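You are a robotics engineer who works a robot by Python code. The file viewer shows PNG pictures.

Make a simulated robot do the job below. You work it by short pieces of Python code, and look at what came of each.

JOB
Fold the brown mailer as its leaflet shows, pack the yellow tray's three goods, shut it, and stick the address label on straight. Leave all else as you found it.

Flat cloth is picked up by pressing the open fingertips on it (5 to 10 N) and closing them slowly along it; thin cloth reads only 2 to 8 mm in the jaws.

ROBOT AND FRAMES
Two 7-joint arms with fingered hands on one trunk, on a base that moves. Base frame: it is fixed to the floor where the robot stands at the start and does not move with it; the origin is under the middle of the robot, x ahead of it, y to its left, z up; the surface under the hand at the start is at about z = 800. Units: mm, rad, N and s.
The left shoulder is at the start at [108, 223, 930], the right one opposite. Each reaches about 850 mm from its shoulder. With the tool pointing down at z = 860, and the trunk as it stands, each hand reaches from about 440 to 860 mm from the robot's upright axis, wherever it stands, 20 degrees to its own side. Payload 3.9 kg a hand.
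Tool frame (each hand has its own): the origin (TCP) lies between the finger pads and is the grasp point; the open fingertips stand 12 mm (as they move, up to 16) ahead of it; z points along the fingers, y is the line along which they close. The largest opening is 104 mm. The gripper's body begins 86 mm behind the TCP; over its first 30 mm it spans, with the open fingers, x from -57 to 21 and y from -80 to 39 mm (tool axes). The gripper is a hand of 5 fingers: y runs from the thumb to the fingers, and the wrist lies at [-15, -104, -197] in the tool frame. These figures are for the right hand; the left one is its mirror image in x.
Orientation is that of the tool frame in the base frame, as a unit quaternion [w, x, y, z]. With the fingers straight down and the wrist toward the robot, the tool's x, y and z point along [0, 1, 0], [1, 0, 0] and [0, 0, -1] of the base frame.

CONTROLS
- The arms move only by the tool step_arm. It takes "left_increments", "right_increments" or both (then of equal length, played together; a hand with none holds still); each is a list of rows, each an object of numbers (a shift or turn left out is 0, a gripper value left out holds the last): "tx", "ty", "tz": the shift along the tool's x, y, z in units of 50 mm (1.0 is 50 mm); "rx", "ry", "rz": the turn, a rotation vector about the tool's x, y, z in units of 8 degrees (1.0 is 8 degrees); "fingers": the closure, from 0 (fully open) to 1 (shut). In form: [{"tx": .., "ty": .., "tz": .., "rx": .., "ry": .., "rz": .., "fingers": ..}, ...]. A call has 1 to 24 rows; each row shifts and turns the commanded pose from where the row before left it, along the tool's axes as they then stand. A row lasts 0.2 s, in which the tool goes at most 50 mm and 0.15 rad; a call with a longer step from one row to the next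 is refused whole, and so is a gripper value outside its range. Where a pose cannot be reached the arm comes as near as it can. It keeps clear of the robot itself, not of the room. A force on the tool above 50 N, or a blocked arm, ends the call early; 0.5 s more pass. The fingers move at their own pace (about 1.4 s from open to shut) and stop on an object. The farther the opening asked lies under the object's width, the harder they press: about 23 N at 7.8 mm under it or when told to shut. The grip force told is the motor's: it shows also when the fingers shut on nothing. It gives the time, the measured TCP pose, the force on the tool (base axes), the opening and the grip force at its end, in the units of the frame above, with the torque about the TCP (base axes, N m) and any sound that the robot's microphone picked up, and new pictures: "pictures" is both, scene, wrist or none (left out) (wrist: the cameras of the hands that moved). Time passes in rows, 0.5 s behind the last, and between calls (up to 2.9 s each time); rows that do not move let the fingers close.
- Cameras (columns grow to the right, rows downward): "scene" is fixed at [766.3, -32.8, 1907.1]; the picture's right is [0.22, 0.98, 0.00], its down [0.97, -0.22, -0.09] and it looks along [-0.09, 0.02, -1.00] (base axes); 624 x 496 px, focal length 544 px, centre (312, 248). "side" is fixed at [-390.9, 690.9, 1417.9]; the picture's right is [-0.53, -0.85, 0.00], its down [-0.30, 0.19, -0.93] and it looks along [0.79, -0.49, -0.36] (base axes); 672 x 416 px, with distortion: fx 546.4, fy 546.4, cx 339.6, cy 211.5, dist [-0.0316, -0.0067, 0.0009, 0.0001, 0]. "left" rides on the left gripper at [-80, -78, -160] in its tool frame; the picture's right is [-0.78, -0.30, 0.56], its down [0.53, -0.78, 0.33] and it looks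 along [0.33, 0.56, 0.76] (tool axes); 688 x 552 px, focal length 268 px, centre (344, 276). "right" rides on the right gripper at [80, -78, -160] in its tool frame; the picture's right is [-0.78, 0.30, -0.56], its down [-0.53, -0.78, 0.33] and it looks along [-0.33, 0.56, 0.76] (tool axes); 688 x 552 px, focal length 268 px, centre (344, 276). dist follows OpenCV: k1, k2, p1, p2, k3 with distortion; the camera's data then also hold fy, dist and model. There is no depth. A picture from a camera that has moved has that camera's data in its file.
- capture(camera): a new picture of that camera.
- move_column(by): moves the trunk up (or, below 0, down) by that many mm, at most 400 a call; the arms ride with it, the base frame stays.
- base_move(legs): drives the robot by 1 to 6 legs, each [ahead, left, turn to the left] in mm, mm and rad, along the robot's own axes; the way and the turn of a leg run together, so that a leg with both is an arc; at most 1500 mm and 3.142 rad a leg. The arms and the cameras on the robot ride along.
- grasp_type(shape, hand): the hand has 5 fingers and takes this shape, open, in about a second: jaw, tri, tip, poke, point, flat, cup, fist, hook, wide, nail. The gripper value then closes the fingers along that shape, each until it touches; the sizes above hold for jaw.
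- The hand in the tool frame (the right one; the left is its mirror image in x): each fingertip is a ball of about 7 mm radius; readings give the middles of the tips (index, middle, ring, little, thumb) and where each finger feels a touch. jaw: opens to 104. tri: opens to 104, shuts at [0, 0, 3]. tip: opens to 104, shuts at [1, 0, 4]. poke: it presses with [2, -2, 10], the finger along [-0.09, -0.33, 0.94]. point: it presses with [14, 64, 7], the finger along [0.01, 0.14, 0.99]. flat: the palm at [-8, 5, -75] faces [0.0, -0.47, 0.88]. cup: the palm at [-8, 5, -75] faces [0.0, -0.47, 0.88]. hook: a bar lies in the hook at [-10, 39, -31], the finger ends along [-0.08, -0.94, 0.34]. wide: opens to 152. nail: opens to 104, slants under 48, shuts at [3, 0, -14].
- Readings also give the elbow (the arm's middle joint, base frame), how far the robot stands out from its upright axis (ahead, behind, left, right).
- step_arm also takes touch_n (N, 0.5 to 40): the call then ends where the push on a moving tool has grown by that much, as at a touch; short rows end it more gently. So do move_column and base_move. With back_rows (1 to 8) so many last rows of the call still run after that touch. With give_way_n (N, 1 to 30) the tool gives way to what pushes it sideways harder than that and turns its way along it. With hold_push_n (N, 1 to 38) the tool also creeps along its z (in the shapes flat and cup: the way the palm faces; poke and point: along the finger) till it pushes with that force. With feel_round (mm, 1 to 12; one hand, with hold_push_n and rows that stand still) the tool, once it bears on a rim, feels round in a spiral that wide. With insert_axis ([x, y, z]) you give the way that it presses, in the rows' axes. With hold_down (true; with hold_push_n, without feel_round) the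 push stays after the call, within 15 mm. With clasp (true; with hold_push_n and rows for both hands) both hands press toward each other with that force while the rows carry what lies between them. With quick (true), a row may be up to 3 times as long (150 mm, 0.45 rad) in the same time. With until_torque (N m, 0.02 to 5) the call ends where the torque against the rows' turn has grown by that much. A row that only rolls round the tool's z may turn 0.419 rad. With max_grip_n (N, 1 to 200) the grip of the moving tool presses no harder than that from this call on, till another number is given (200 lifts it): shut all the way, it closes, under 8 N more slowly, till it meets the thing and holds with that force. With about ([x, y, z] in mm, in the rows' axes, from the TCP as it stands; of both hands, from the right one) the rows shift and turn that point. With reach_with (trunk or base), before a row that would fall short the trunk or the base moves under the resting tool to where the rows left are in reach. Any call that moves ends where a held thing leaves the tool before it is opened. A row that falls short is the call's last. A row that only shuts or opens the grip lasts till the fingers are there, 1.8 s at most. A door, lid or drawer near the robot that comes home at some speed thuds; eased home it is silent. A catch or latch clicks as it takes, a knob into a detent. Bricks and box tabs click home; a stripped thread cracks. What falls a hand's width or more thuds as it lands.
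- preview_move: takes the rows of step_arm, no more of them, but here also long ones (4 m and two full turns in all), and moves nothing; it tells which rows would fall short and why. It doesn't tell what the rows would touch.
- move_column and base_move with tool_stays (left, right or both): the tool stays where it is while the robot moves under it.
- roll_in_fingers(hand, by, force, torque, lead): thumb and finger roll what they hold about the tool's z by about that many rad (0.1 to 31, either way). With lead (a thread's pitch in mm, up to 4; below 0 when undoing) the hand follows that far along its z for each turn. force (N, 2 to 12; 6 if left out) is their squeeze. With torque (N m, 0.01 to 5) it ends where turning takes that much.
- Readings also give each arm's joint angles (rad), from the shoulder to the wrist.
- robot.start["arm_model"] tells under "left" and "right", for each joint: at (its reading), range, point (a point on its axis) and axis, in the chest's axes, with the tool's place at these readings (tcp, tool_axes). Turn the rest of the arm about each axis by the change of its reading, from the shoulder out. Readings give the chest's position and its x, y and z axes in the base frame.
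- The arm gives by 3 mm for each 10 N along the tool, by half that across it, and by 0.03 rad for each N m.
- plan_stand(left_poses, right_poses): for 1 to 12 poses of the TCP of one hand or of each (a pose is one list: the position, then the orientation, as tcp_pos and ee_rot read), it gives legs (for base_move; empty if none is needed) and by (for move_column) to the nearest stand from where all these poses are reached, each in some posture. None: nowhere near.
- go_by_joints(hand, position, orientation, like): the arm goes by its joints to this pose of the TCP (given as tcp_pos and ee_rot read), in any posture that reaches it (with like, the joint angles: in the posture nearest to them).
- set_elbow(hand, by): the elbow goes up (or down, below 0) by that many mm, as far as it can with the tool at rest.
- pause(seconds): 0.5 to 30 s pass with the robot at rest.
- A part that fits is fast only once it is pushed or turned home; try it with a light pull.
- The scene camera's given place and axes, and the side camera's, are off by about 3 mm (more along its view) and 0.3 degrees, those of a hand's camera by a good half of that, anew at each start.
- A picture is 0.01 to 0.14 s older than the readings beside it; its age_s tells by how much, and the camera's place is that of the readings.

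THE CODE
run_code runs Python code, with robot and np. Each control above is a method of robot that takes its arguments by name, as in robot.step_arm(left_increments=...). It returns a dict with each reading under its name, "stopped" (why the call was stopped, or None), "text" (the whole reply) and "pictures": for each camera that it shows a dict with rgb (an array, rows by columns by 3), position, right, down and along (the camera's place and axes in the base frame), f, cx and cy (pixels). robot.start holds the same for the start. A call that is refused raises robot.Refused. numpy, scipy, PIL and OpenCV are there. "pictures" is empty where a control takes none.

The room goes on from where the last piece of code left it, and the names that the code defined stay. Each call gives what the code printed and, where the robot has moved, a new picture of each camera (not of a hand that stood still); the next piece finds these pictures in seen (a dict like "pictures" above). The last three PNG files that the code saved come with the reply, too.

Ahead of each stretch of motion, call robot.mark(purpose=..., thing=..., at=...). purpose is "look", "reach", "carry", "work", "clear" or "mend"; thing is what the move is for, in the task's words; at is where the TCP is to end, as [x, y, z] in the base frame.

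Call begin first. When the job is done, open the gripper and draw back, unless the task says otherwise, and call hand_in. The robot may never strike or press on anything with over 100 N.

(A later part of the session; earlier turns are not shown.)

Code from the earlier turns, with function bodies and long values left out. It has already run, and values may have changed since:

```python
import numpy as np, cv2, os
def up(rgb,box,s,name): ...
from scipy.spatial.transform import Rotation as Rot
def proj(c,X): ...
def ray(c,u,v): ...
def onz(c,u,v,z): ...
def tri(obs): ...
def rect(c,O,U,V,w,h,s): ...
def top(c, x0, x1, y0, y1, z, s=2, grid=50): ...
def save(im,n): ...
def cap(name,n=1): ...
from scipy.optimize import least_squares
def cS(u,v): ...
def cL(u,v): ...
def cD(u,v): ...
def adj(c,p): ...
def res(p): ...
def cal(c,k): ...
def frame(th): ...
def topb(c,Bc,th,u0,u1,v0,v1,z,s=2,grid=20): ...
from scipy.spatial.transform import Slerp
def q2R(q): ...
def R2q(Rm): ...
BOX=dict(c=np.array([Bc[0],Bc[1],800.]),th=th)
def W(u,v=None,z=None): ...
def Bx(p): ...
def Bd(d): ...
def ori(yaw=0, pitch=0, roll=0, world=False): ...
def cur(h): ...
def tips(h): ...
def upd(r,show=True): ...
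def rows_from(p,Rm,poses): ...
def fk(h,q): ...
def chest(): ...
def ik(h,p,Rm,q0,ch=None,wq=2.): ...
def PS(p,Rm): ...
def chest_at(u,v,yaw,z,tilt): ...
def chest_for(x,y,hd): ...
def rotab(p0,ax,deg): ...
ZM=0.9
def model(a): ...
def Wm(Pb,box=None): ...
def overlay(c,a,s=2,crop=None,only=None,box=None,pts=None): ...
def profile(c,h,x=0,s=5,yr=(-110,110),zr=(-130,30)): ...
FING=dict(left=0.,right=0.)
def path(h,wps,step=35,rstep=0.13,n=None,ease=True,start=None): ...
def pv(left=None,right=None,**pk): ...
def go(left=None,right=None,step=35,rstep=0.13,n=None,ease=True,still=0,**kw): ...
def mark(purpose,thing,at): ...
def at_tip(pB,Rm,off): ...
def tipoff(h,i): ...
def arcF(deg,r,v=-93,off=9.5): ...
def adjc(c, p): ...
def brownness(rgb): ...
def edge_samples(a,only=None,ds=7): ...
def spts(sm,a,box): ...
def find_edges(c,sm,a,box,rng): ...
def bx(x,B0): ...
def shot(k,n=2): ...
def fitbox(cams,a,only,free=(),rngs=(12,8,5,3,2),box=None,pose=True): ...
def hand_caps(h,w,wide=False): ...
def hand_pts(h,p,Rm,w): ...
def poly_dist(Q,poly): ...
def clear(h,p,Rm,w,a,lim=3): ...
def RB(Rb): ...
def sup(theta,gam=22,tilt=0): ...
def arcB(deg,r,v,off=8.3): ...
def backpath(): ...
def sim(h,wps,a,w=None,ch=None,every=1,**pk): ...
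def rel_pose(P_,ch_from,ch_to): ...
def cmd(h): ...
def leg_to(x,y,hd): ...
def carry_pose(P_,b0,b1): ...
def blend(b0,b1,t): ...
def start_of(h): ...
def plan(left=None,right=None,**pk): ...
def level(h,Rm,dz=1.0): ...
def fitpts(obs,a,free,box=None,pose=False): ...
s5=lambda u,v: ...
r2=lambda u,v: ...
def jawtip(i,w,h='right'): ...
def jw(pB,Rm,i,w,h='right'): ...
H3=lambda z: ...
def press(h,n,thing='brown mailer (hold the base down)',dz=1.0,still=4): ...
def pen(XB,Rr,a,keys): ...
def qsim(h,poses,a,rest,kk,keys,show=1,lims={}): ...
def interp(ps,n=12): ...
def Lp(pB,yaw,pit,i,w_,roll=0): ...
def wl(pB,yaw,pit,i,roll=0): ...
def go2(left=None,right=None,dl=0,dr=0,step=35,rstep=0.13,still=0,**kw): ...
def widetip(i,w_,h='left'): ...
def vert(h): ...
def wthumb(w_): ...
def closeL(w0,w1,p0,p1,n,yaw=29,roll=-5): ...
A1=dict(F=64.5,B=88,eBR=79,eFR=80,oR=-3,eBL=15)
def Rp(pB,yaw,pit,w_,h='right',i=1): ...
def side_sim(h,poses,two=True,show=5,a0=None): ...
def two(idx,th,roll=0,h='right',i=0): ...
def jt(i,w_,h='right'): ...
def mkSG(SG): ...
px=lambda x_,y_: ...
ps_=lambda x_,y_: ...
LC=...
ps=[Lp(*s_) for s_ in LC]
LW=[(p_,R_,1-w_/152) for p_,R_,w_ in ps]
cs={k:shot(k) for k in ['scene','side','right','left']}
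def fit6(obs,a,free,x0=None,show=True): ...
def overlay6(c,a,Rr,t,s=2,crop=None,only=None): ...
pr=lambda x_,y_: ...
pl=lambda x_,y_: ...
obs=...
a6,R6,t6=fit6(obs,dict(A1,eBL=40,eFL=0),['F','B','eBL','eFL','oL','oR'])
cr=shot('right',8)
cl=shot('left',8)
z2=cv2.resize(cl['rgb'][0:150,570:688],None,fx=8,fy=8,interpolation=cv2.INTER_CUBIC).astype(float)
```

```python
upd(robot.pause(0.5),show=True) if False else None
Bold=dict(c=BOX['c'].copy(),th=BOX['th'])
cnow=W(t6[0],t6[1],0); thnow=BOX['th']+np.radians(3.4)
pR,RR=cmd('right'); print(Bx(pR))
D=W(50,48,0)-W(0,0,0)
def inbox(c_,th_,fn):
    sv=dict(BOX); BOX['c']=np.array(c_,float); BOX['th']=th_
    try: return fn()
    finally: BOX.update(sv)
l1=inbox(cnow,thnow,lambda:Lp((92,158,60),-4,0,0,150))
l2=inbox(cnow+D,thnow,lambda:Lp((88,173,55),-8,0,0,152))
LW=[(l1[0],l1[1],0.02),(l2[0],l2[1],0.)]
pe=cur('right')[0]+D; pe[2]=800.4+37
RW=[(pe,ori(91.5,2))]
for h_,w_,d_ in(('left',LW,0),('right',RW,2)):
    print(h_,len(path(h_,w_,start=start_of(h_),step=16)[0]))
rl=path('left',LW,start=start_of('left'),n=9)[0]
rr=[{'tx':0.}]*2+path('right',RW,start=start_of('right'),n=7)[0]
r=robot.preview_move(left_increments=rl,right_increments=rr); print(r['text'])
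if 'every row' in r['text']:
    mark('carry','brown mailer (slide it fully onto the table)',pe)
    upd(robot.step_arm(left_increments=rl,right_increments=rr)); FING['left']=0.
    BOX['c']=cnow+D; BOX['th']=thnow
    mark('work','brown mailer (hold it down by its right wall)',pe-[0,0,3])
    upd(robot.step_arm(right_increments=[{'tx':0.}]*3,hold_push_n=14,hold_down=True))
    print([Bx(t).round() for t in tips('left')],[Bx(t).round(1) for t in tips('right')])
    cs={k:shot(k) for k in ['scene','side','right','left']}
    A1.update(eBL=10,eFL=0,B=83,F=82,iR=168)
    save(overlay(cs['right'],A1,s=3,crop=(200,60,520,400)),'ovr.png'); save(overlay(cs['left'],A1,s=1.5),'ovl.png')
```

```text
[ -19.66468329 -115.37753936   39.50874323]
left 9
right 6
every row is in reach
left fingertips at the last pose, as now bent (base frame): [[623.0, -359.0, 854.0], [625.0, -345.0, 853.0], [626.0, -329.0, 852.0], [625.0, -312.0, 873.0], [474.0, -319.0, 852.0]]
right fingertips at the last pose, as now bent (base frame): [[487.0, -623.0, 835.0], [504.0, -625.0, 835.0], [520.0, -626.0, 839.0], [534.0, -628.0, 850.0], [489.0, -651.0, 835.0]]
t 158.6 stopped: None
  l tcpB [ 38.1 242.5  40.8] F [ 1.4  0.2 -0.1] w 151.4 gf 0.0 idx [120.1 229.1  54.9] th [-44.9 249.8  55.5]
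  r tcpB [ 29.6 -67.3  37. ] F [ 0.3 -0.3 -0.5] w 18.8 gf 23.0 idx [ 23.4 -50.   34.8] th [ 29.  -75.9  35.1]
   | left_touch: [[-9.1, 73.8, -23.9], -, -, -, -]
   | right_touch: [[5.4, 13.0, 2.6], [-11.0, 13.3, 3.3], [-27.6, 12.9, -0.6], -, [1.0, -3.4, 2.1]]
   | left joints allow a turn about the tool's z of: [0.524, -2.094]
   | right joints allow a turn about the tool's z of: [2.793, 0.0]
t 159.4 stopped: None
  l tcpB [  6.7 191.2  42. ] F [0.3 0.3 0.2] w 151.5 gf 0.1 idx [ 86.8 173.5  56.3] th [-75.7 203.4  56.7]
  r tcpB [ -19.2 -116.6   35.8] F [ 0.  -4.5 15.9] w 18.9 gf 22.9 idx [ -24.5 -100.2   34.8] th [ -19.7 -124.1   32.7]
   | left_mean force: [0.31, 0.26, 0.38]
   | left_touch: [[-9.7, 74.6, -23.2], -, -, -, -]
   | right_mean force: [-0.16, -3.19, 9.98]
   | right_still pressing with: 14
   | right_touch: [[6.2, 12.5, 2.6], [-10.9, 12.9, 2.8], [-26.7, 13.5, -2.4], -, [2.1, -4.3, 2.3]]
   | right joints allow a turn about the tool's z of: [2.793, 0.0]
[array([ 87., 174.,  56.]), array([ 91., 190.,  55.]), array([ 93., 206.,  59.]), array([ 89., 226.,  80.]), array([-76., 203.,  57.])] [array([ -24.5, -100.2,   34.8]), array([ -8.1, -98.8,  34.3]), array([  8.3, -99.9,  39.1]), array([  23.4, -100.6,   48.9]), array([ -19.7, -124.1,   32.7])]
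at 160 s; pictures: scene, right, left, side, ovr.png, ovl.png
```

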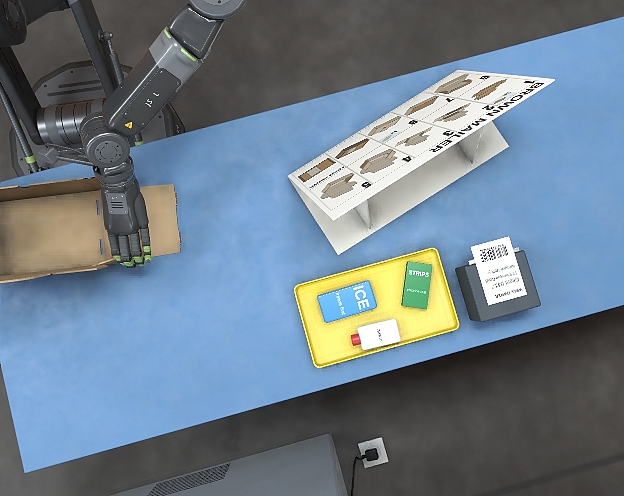

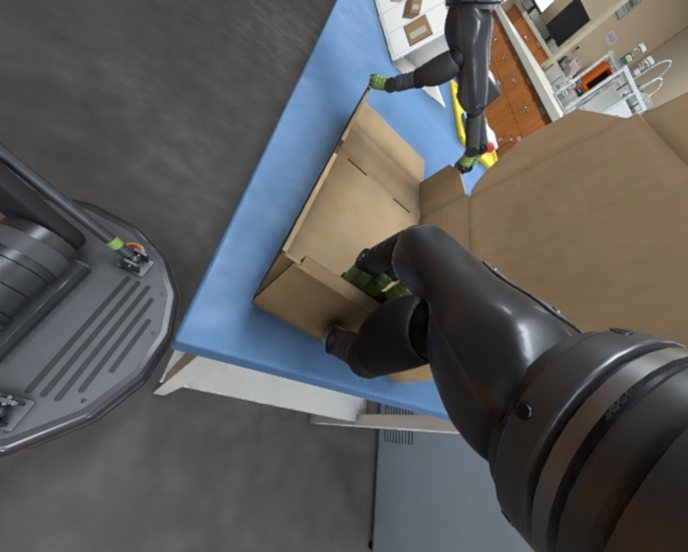

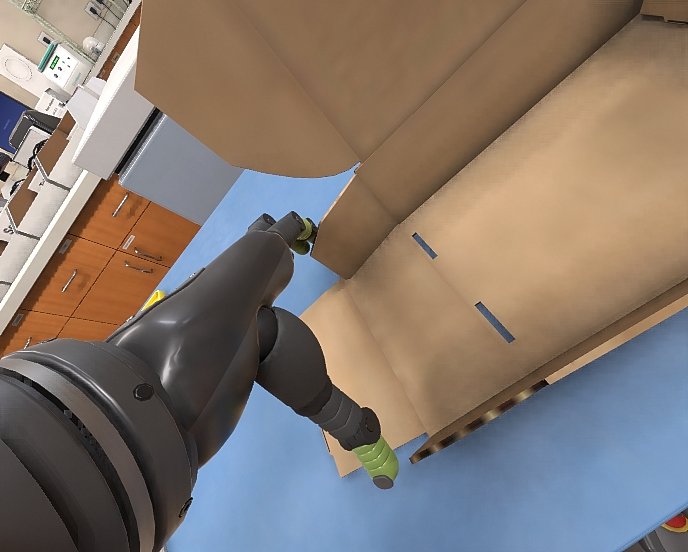

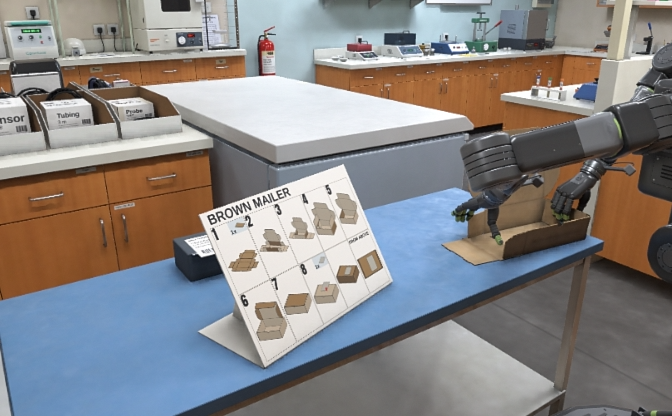

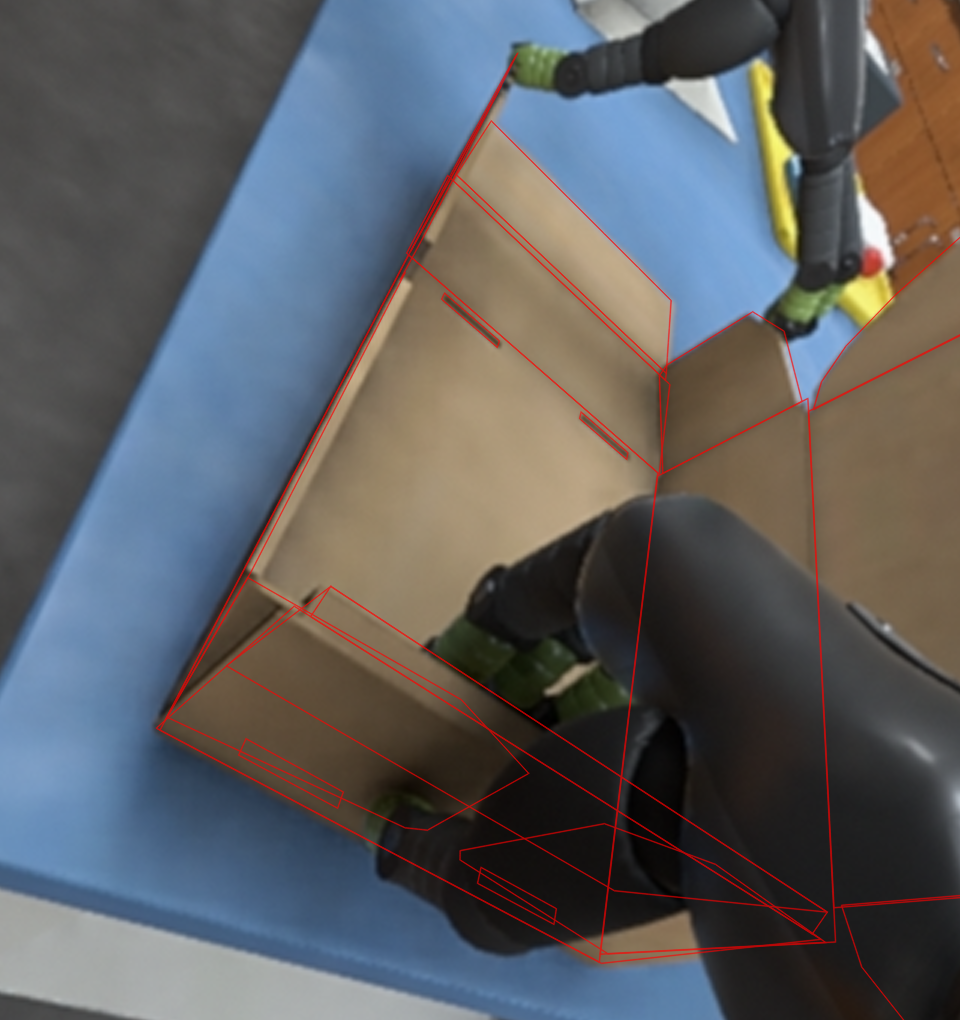

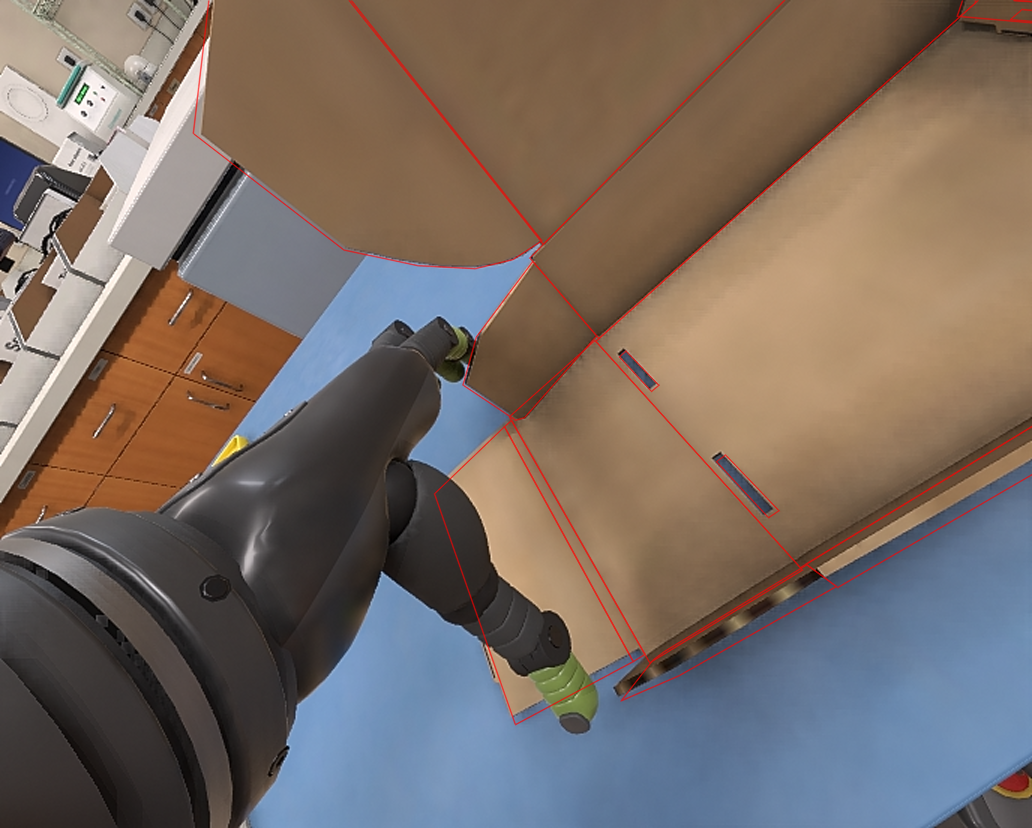

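```python
a2,b2=fitbox([cs['left'],cs['scene']],dict(A1,F=84),['iL','oL','slotLa','slotLb','eFL','eBL','wL'],free=('F','B','eBL'),rngs=(6,4,3,2))
BOX['c']=b2['c'].copy(); BOX['th']=b2['th']; A1.update(F=a2['F'],B=a2['B'],eBL=a2['eBL'])
print([Bx(t).round() for t in tips('left')])
LC=[((66,173,53),-10,0,0,152),((67,168,53),1,0,0,152),((66,156,53),2,0,0,128),((64,137,53),2,0,0,118)]
ps=[cur('left')+(152,)]+[Lp(*s_) for s_ in LC]
def interp(ps,d=2.5):
    out=[]
    for (p0,R0_,w0),(p1,R1_,w1) in zip(ps[:-1],ps[1:]):
        m=max(2,int(max(np.linalg.norm(p1-p0),abs(w1-w0),80*Rot.from_matrix(R0_.T@R1_).magnitude()*2)/d)); SL=Slerp([0,1],Rot.from_matrix([R0_,R1_]))
        for t in np.linspace(0,1,m+1)[1:]: out.append((p0+(p1-p0)*t,SL(t).as_matrix(),w0+(w1-w0)*t))
    return out
aa=qsim('left',interp(ps,1.2),dict(A1),dict(eBL=0,eFL=0,wL=0),dict(eBL=.3,eFL=.3,wL=.6),['B','F','eBL','eFL','wL','lid'],show=7)
LW=[(p_,R_,1-w_/152) for p_,R_,w_ in ps[1:]]
o=plan(left=LW,step=12,rstep=.08); print(len(o['left'][0]),robot.preview_move(left_increments=o['left'][0])['text'])
```

```text
fit n [40, 88] med 0.36 [ 526.6 -525.5  800.4] -4.9 {'F': np.float64(80.4), 'B': np.float64(82.0), 'eBR': 90, 'eFR': 90, 'oR': 90, 'eBL': np.float64(3.1), 'iR': 168, 'eFL': 0, 'sR': 50}
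[array([ 83., 171.,  56.]), array([ 87., 188.,  55.]), array([ 89., 204.,  59.]), array([ 86., 224.,  80.]), array([-79., 203.,  57.])]
0 152 {'eBL': 4, 'eFL': 0, 'wL': 0} {'idx/eBL': -7.4, 'mid/eBL': -3.7}
7 152 {'eBL': 11, 'eFL': 0, 'wL': 0} {'idx/eBL': -6.8, 'mid/eBL': -2.4}
14 152 {'eBL': 13, 'eFL': 0, 'wL': 0} {'idx/eBL': -4.0, 'mid/eBL': -4.0}
21 152 {'eBL': 0, 'eFL': 0, 'wL': 0} {}
28 152 {'eBL': 0, 'eFL': 0, 'wL': 0} {}
35 152 {'eBL': 0, 'eFL': 0, 'wL': 0} {}
42 148 {'eBL': 0, 'eFL': 0, 'wL': 0} {'thP/eFL': 0.0, 'th/eFL': -1.3}
49 140 {'eBL': 0, 'eFL': 0, 'wL': 0} {'thP/eFL': -4.6, 'th/eFL': -9.0}
56 132 {'eBL': 0, 'eFL': 0, 'wL': 0} {'thP/eFL': -0.3, 'th/eFL': -3.5}
63 126 {'eBL': 0, 'eFL': 0, 'wL': 0} {}
70 121 {'eBL': 0, 'eFL': 0, 'wL': 0} {}
75 118 {'eBL': 0, 'eFL': 0, 'wL': 0} {}
9 every row is in reach
left fingertips at the last pose, as now bent (base frame): [[619.0, -396.0, 867.0], [621.0, -379.0, 865.0], [622.0, -363.0, 869.0], [617.0, -344.0, 890.0], [455.0, -381.0, 867.0]]
at 160 s; pictures: scene, side
```

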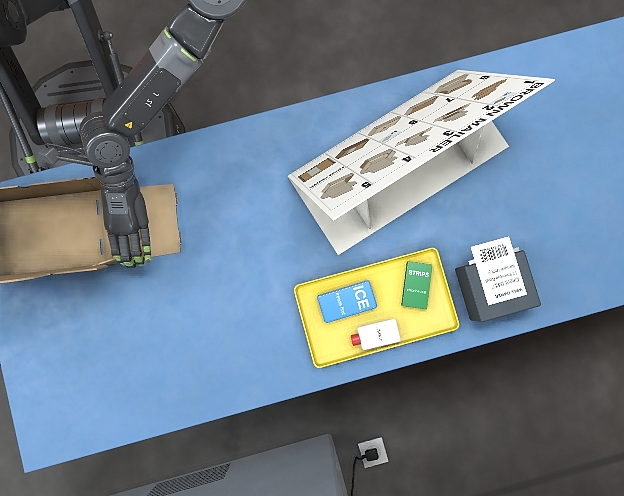

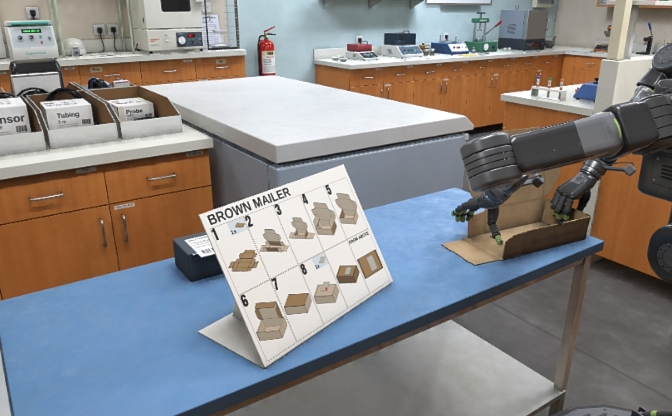

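```python
BOX['c']=BOX['c']+(W(-2,0,0)-W(0,0,0)); BOX['th']=np.radians(-5.1)
def qsim(h,poses,a,rest,kk,keys,show=1,lims={}):
    a=dict(a); fr=list(rest)
    for i,(p,Rm,ww) in enumerate(poses):
        N,X,Rr=hand_pts(h,p,Rm,ww); XB=np.array([Bx(x_) for x_ in X]); m=XB[:,2]<300; N=np.array(N)[m]; XB=XB[m]; Rr=Rr[m]
        x0=np.array([a.get(k,0.) for k in fr],float)
        def f(x):
            x=x-100; aa=dict(a); aa.update(zip(fr,x)); d=pen(XB,Rr,aa,keys)
            return np.r_[[np.sqrt(kk[k])*(v-rest[k]) for k,v in zip(fr,x)],np.concatenate([np.minimum(v,0) for v in d.values()])*12]
        lo=np.array([max(v-6,lims.get(k,(-10,135))[0]-1e-3) for k,v in zip(fr,x0)]); hi=np.array([min(v+6,lims.get(k,(-10,135))[1]+1e-3) for k,v in zip(fr,x0)])
        s=least_squares(f,x0+100,bounds=(lo+100,hi+100),max_nfev=15); a.update(zip(fr,s.x-100))
        if i%show==0 or i==len(poses)-1:
            d=pen(XB,Rr,a,keys); c={}
            for k,v in d.items():
                for j in np.where(v<0.3)[0]: c[N[j]+'/'+k]=round(min(c.get(N[j]+'/'+k,9),float(v[j])),1)
            print(i,round(ww),{k:round(float(a[k])) for k in fr},c)
    return a
A1.update(F=83,B=83,eBL=16,eFL=0)
LC=[((66,173,53),-10,0,0,152),((67,168,53),1,0,0,152),((68,157,53),2,0,0,132),((67,138,53),2,0,0,122)]
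ps=[cur('left')+(152,)]+[Lp(*s_) for s_ in LC]
aa=qsim('left',interp(ps,1.2),dict(A1),dict(eBL=0,eFL=0,wL=0),dict(eBL=.3,eFL=.3,wL=.6),['B','F','eBL','eFL','wL','lid'],show=7)
print(clear('left',*ps[-1],dict(aa,B=90,F=90),lim=6))
```

```text
0 152 {'eBL': 16, 'eFL': 0, 'wL': 0} {'idx/eBL': -0.0}
7 152 {'eBL': 24, 'eFL': 0, 'wL': 0} {'idx/eBL': -0.1}
14 152 {'eBL': 30, 'eFL': 0, 'wL': 0} {'idx/eBL': -0.1}
21 152 {'eBL': 32, 'eFL': 0, 'wL': 0} {'idx/eBL': -0.1}
28 152 {'eBL': 33, 'eFL': 0, 'wL': 0} {'idx/eBL': -0.1}
35 152 {'eBL': 35, 'eFL': 0, 'wL': 0} {'idx/eBL': -0.1}
42 150 {'eBL': 37, 'eFL': 0, 'wL': 0} {'idx/eBL': -0.1}
49 141 {'eBL': 39, 'eFL': 8, 'wL': 0} {'idx/eBL': -0.1, 'thP/eFL': -0.0}
56 132 {'eBL': 41, 'eFL': 22, 'wL': 0} {'idx/eBL': -0.1, 'thP/eFL': -0.1}
63 128 {'eBL': 49, 'eFL': 33, 'wL': 0} {'idx/eBL': -0.1, 'thP/eFL': -0.1}
70 123 {'eBL': 59, 'eFL': 48, 'wL': 0} {'idx/eBL': -0.2, 'thP/eFL': -0.2}
72 122 {'eBL': 62, 'eFL': 54, 'wL': 0} {'idx/eBL': -0.2, 'thP/eFL': -0.3}
{'thP/eFL': 5, 'th/eFL': 6, 'idx/eBL': 4}
at 160 s; pictures: none, as the robot has not moved
```

```python
LW=[(p_,R_,1-w_/152) for p_,R_,w_ in ps[1:3]]
mark('work','brown mailer (straddle both left ears)',LW[-1][0])
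go(left=LW,step=10,rstep=.07)
print([Bx(t).round() for t in tips('left')])
cs={k:shot(k) for k in ['scene','side','right','left']}
A1.update(eBL=33)
save(overlay(cs['right'],A1,s=3,crop=(200,40,520,400)),'ovr.png'); save(overlay(cs['left'],A1,s=1.5),'ovl.png')
```

```text
t 161.2 stopped: None
  l tcpB [-16.4 177.   41.4] F [-0.2  4.2  3. ] w 151.4 gf 0.1 idx [ 65.2 172.4  55.2] th [-99.5 180.3  56.2]
  r tcpB [ -23.1 -117.9   35.8] F [ 0.3 -4.7 14.2] w 18.9 gf 23.3 idx [ -28.2 -101.5   34.7] th [ -23.6 -125.4   32.7]
   | left_touch: [[-9.3, 73.8, -23.2], -, -, -, [1.3, -63.8, -20.5]]
   | right_still pressing with: 14
   | right_touch: [[6.0, 12.9, 2.6], [-11.1, 12.8, 3.0], [-26.7, 13.0, -0.1], -, [0.8, -3.9, 1.9]]
   | left joints allow a turn about the tool's z of: [0.698, -1.745]
[array([ 65., 172.,  55.]), array([ 67., 189.,  54.]), array([ 66., 205.,  59.]), array([ 60., 224.,  80.]), array([-99., 180.,  56.])]
at 161 s; pictures: scene, left, side, ovr.png, ovl.png
```

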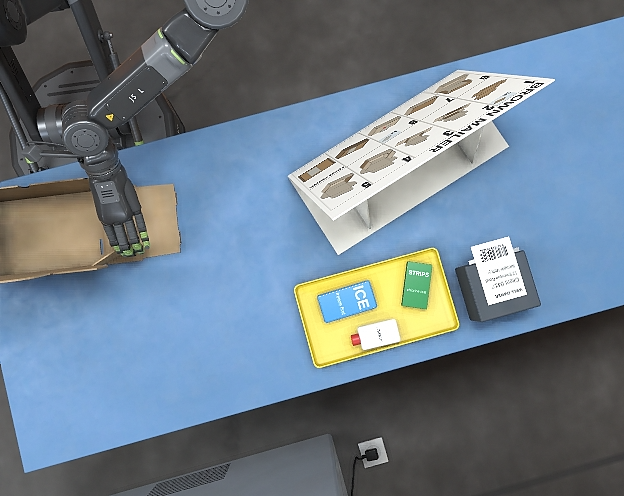

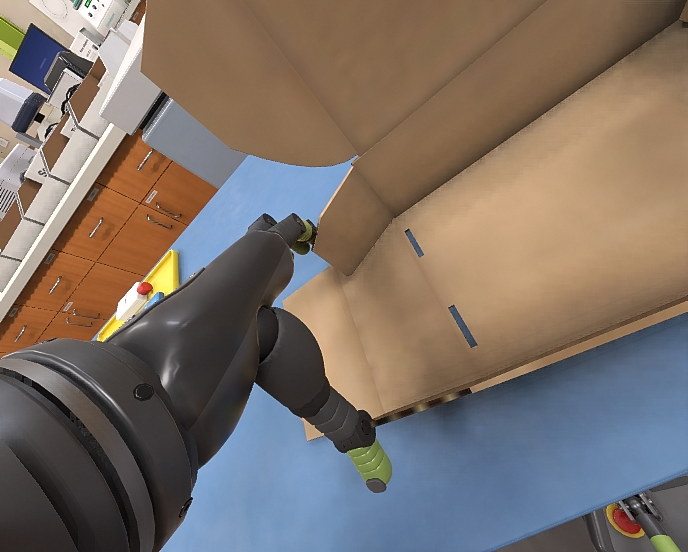

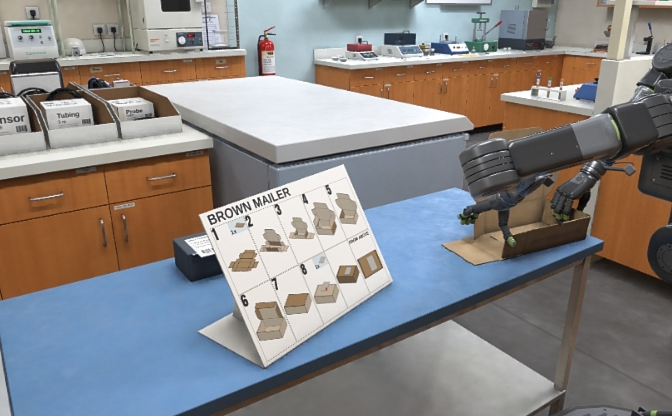

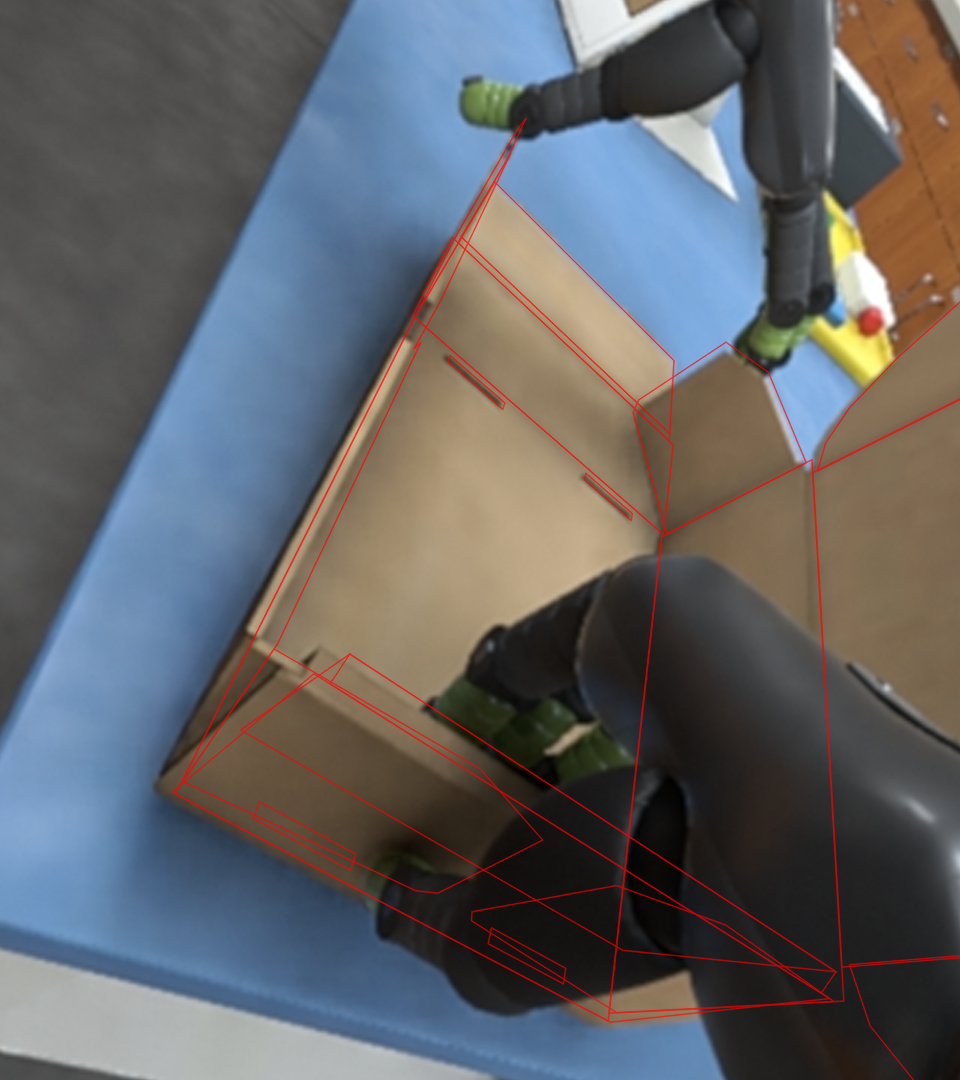

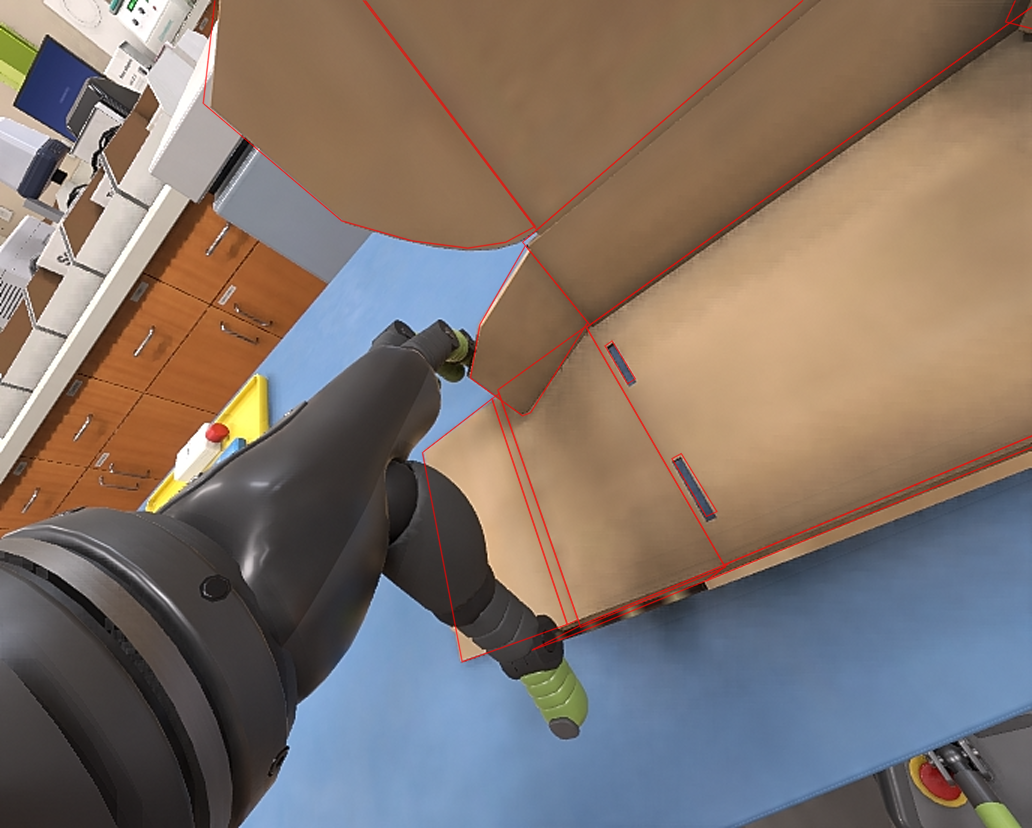

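```python
LC=[((68,170,58),0,-2,0,145),((68,156,59),2,-1,0,131),((67,139,57),2,0,0,121)]
ps=[Lp(*s_) for s_ in LC]; LW=[(p_,R_,1-w_/152) for p_,R_,w_ in ps]
mark('work','brown mailer (clamp both left ears, walls upright)',LW[-1][0])
go(left=LW,n=7,still=2)
print([Bx(t).round() for t in tips('left')])
cs={k:shot(k) for k in ['scene','side','right','left']}
A1.update(eBL=58,eFL=52)
save(overlay(cs['right'],A1,s=3,crop=(200,40,520,400)),'ovr.png'); save(overlay(cs['left'],A1,s=1.5),'ovl.png')
```

```text
t 163.6 stopped: None
  l tcpB [ -1.7 140.9  56.1] F [1.1 1.9 1.6] w 108.3 gf 5.6 idx [ 55.5 138.   54.5] th [-46.6 140.9  53. ]
  r tcpB [ -23.  -118.    35.7] F [-1.8 -4.9 12.7] w 19.2 gf 23.1 idx [ -28.2 -101.6   34.7] th [ -23.6 -125.5   32.6]
   | left_mean force: [0.3, 2.92, 2.36]
   | left_touch: [[-12.2, 51.2, -16.4], -, -, -, [-6.9, -46.0, -16.6]]
   | right_mean force: [-0.53, -3.6, 13.16]
   | right_still pressing with: 14
   | right_touch: [[6.1, 13.0, 3.0], [-10.5, 13.0, 2.8], [-26.5, 13.0, -1.2], -, [0.7, -3.1, 1.7]]
   | left joints allow a turn about the tool's z of: [4.189, -1.571]
[array([ 55., 138.,  55.]), array([ 59., 154.,  56.]), array([ 61., 171.,  58.]), array([ 58., 186.,  77.]), array([-47., 141.,  53.])]
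at 164 s; pictures: scene, left, side, ovr.png, ovl.png
```

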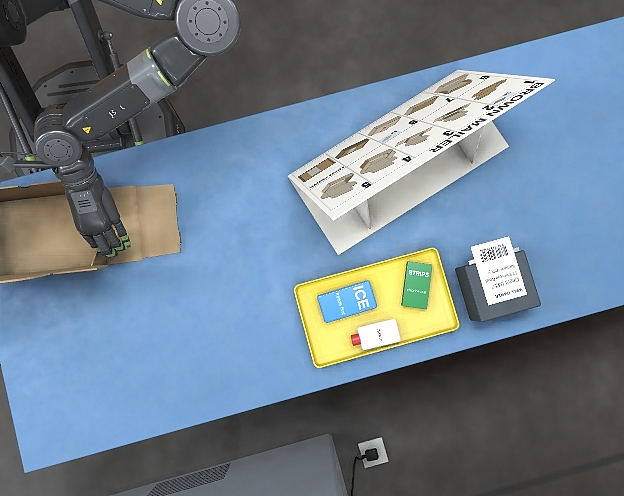

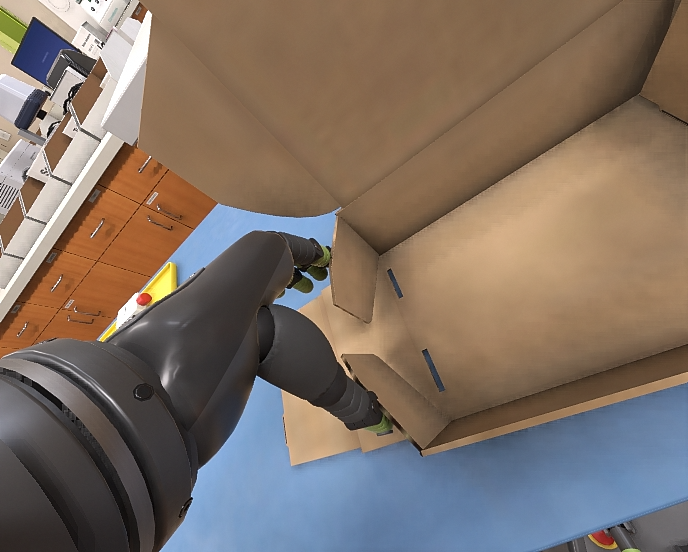

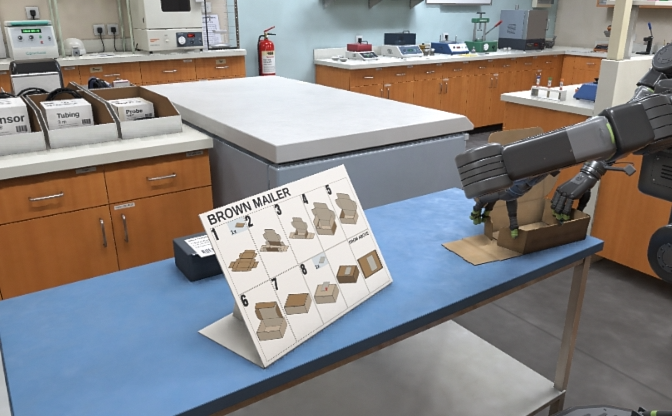

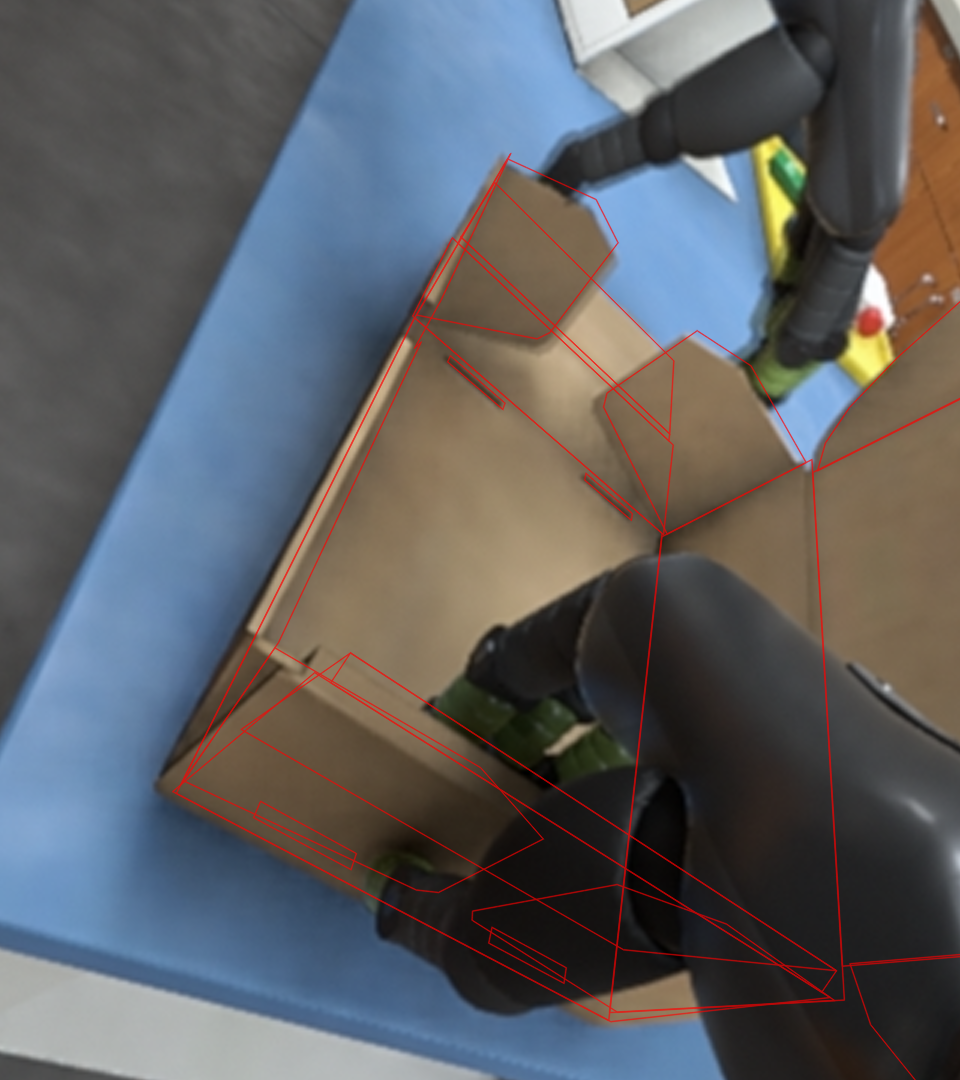

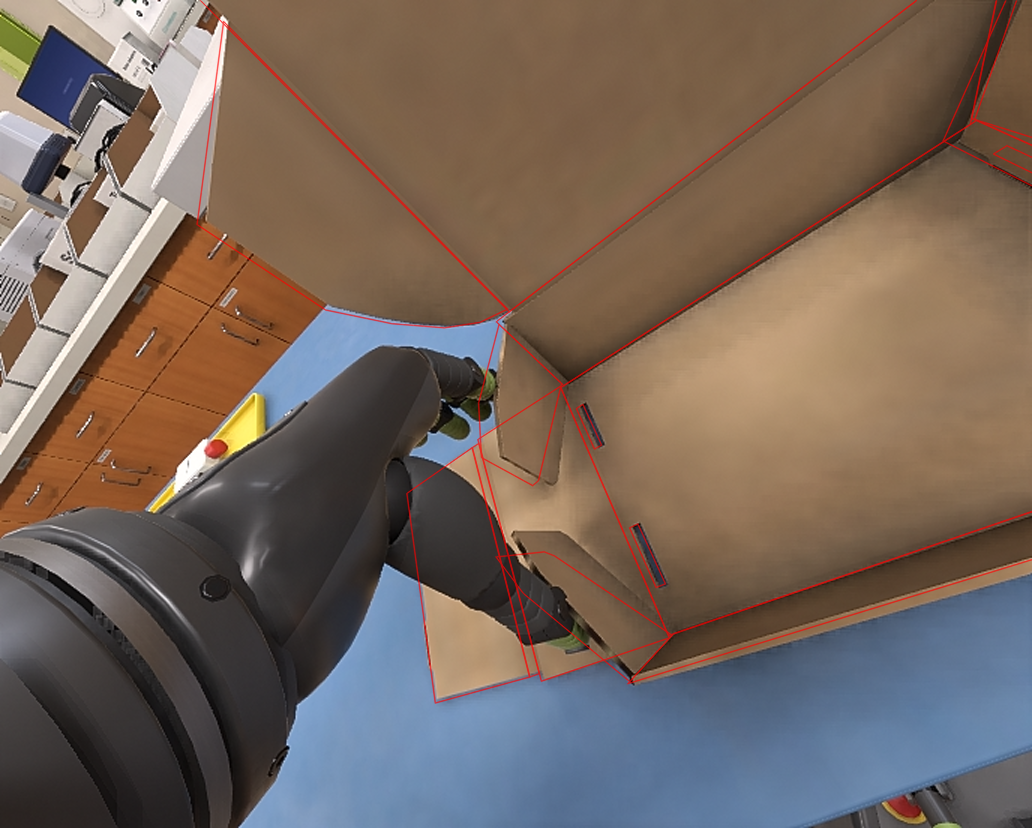

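```python
pc,_=cmd('right'); pm,Rm=cur('right'); print(Bx(pc))
p1=pm+np.array([0,0,.8]); 
rows=path('right',[(p1,Rm)],n=2,start=(pc,Rm))[0]+[{'tx':0.}]*4
mark('work','brown mailer (ease the pinch so the walls come upright)',p1)
upd(robot.step_arm(right_increments=rows,max_grip_n=2))
print([Bx(t).round() for t in tips('left')],[Bx(t).round() for t in tips('right')])
cs={k:shot(k) for k in ['scene','side','right','left']}
A1.update(eBL=66,eFL=66,F=87,B=87)
save(overlay(cs['right'],A1,s=3,crop=(200,40,520,400)),'ovr.png'); save(overlay(cs['left'],A1,s=1.5),'ovl.png')
```

```text
[ -24.11411433 -119.01339218   29.84394688]
t 165.9 stopped: None
  l tcpB [ -1.4 140.8  56.7] F [-0.   1.2  1.7] w 107.5 gf 0.6 idx [ 59.5 137.5  53.6] th [-63.6 138.8  57.3]
  r tcpB [ -23.2 -117.3   37.6] F [ 0.2 -0.8  3.1] w 19.2 gf 1.6 idx [-28.8 -96.6  35.5] th [ -23.7 -128.6   34.5]
   | left_mean force: [0.0, 1.39, 1.15]
   | left_touch: [[-12.2, 51.5, -15.1], -, -, -, [-5.0, -54.2, -14.6]]
   | right_mean force: [-0.64, -1.1, 2.36]
   | right_touch: [[5.3, 15.5, 5.4], [-12.1, 15.0, 4.9], -, -, [-0.1, -5.0, 3.6]]
   | right joints allow a turn about the tool's z of: [2.793, 0.0]
[array([ 59., 137.,  54.]), array([ 60., 154.,  53.]), array([ 54., 170.,  56.]), array([ 51., 186.,  73.]), array([-64., 139.,  57.])] [array([-29., -97.,  36.]), array([-11., -97.,  34.]), array([  5., -97.,  39.]), array([  20., -101.,   50.]), array([ -24., -129.,   35.])]
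at 166 s; pictures: scene, side, ovr.png, ovl.png
```

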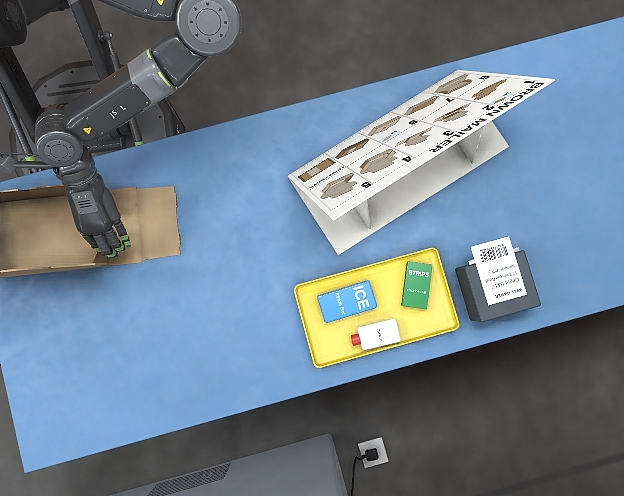

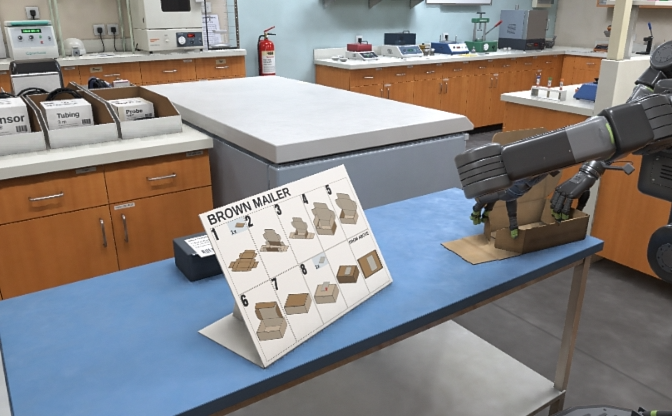

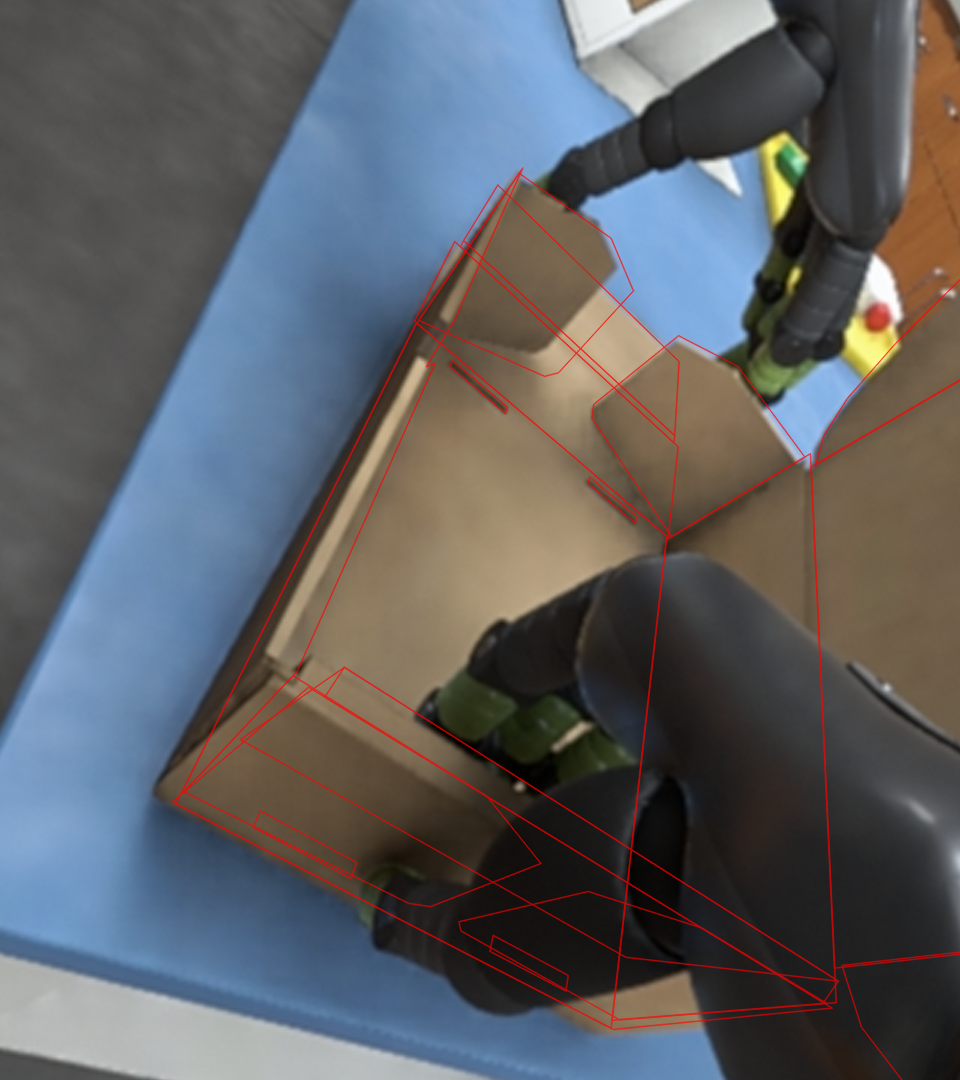

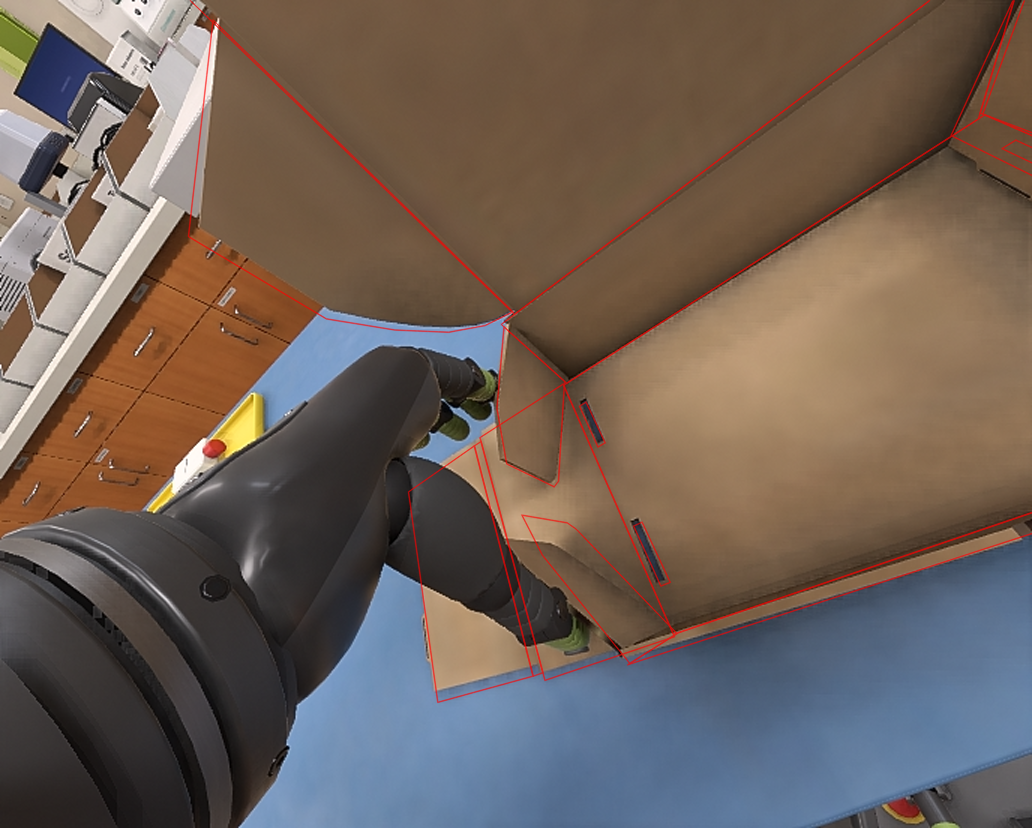

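```python
a2,b2=fitbox([cs['left']],dict(A1,F=89,eFL=50),['iL','oL','slotLa','slotLb','wL'],free=('B',),rngs=(6,4,3,2))
cl,cr=cs['left'],cs['right']; pr=lambda x_,y_:np.array([200+x_/3,40+y_/3]); pl=lambda x_,y_:np.array([x_/1.5,y_/1.5])
obs=[(cl,'base',(56,111.5),pl(583,400)),(cl,'base',(25,111.5),pl(601,442)),(cl,'base',(-25,111.5),pl(636,520)),(cl,'base',(-56,111.5),pl(661,581)),(cl,'base',(76.5,116),pl(566,383)),
 (cl,'lid',(150,106.5),pl(515,314)),(cl,'iL',(-70.7,269.3),pl(438,692)),(cl,'F',(-149.5,115.5),pl(622,655)),(cl,'eBL',(131.6,187.5),pl(503,459)),(cl,'eFL',(-131.6,187.5),pl(506,541)),
 (cr,'base',(-77.5,-119),pr(155,793)),(cr,'base',(-56,111.5),pr(453,364)),(cr,'base',(-25,111.5),pr(507,411)),(cr,'base',(25,111.5),pr(589,480)),(cr,'base',(56,111.5),pr(636,521)),(cr,'eBL',(131.6,187.5),pr(680,341)),(cr,'F',(-149.5,-115.5),pr(272,659)),(cr,'lid',(150,106.5),pr(812,468)),(cr,'eFL',(-131.6,187.5),pr(618,263))]
a3,b3=fitpts(obs,dict(A1,F=89,eFL=50),['F','B','eBL','eFL'],pose=True)
```

```text
fit n [42] med 0.21 [ 522.9 -524.9  800.4] -6.78 {'F': 89, 'B': np.float64(86.7), 'eBR': 90, 'eFR': 90, 'oR': 90, 'eBL': 66, 'iR': 168, 'eFL': 50, 'sR': 50}
{'F': 87.9, 'B': 87.8, 'eBR': 90.0, 'eFR': 90.0, 'oR': 90.0, 'eBL': 63.5, 'iR': 168.0, 'eFL': 51.6, 'sR': 50.0} [ 523.4 -525.7  800.4] -6.42 [ 1.   0.7  0.8  0.1  0.5  1.1  1.2  0.6  1.5 -1.9  1.9 -1.7 -1.9  0.7
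 -0.8  1.2  0.2  1.7 -3.3  0.   1.2  0.2  0.4  0.2  0.6  0.5  0.6  1.1
  0.6  1.1  0.5 -0.6  5.1 -0.5 -0.1  0.8  2.3  0.9]
at 166 s; pictures: none, as the robot has not moved
```

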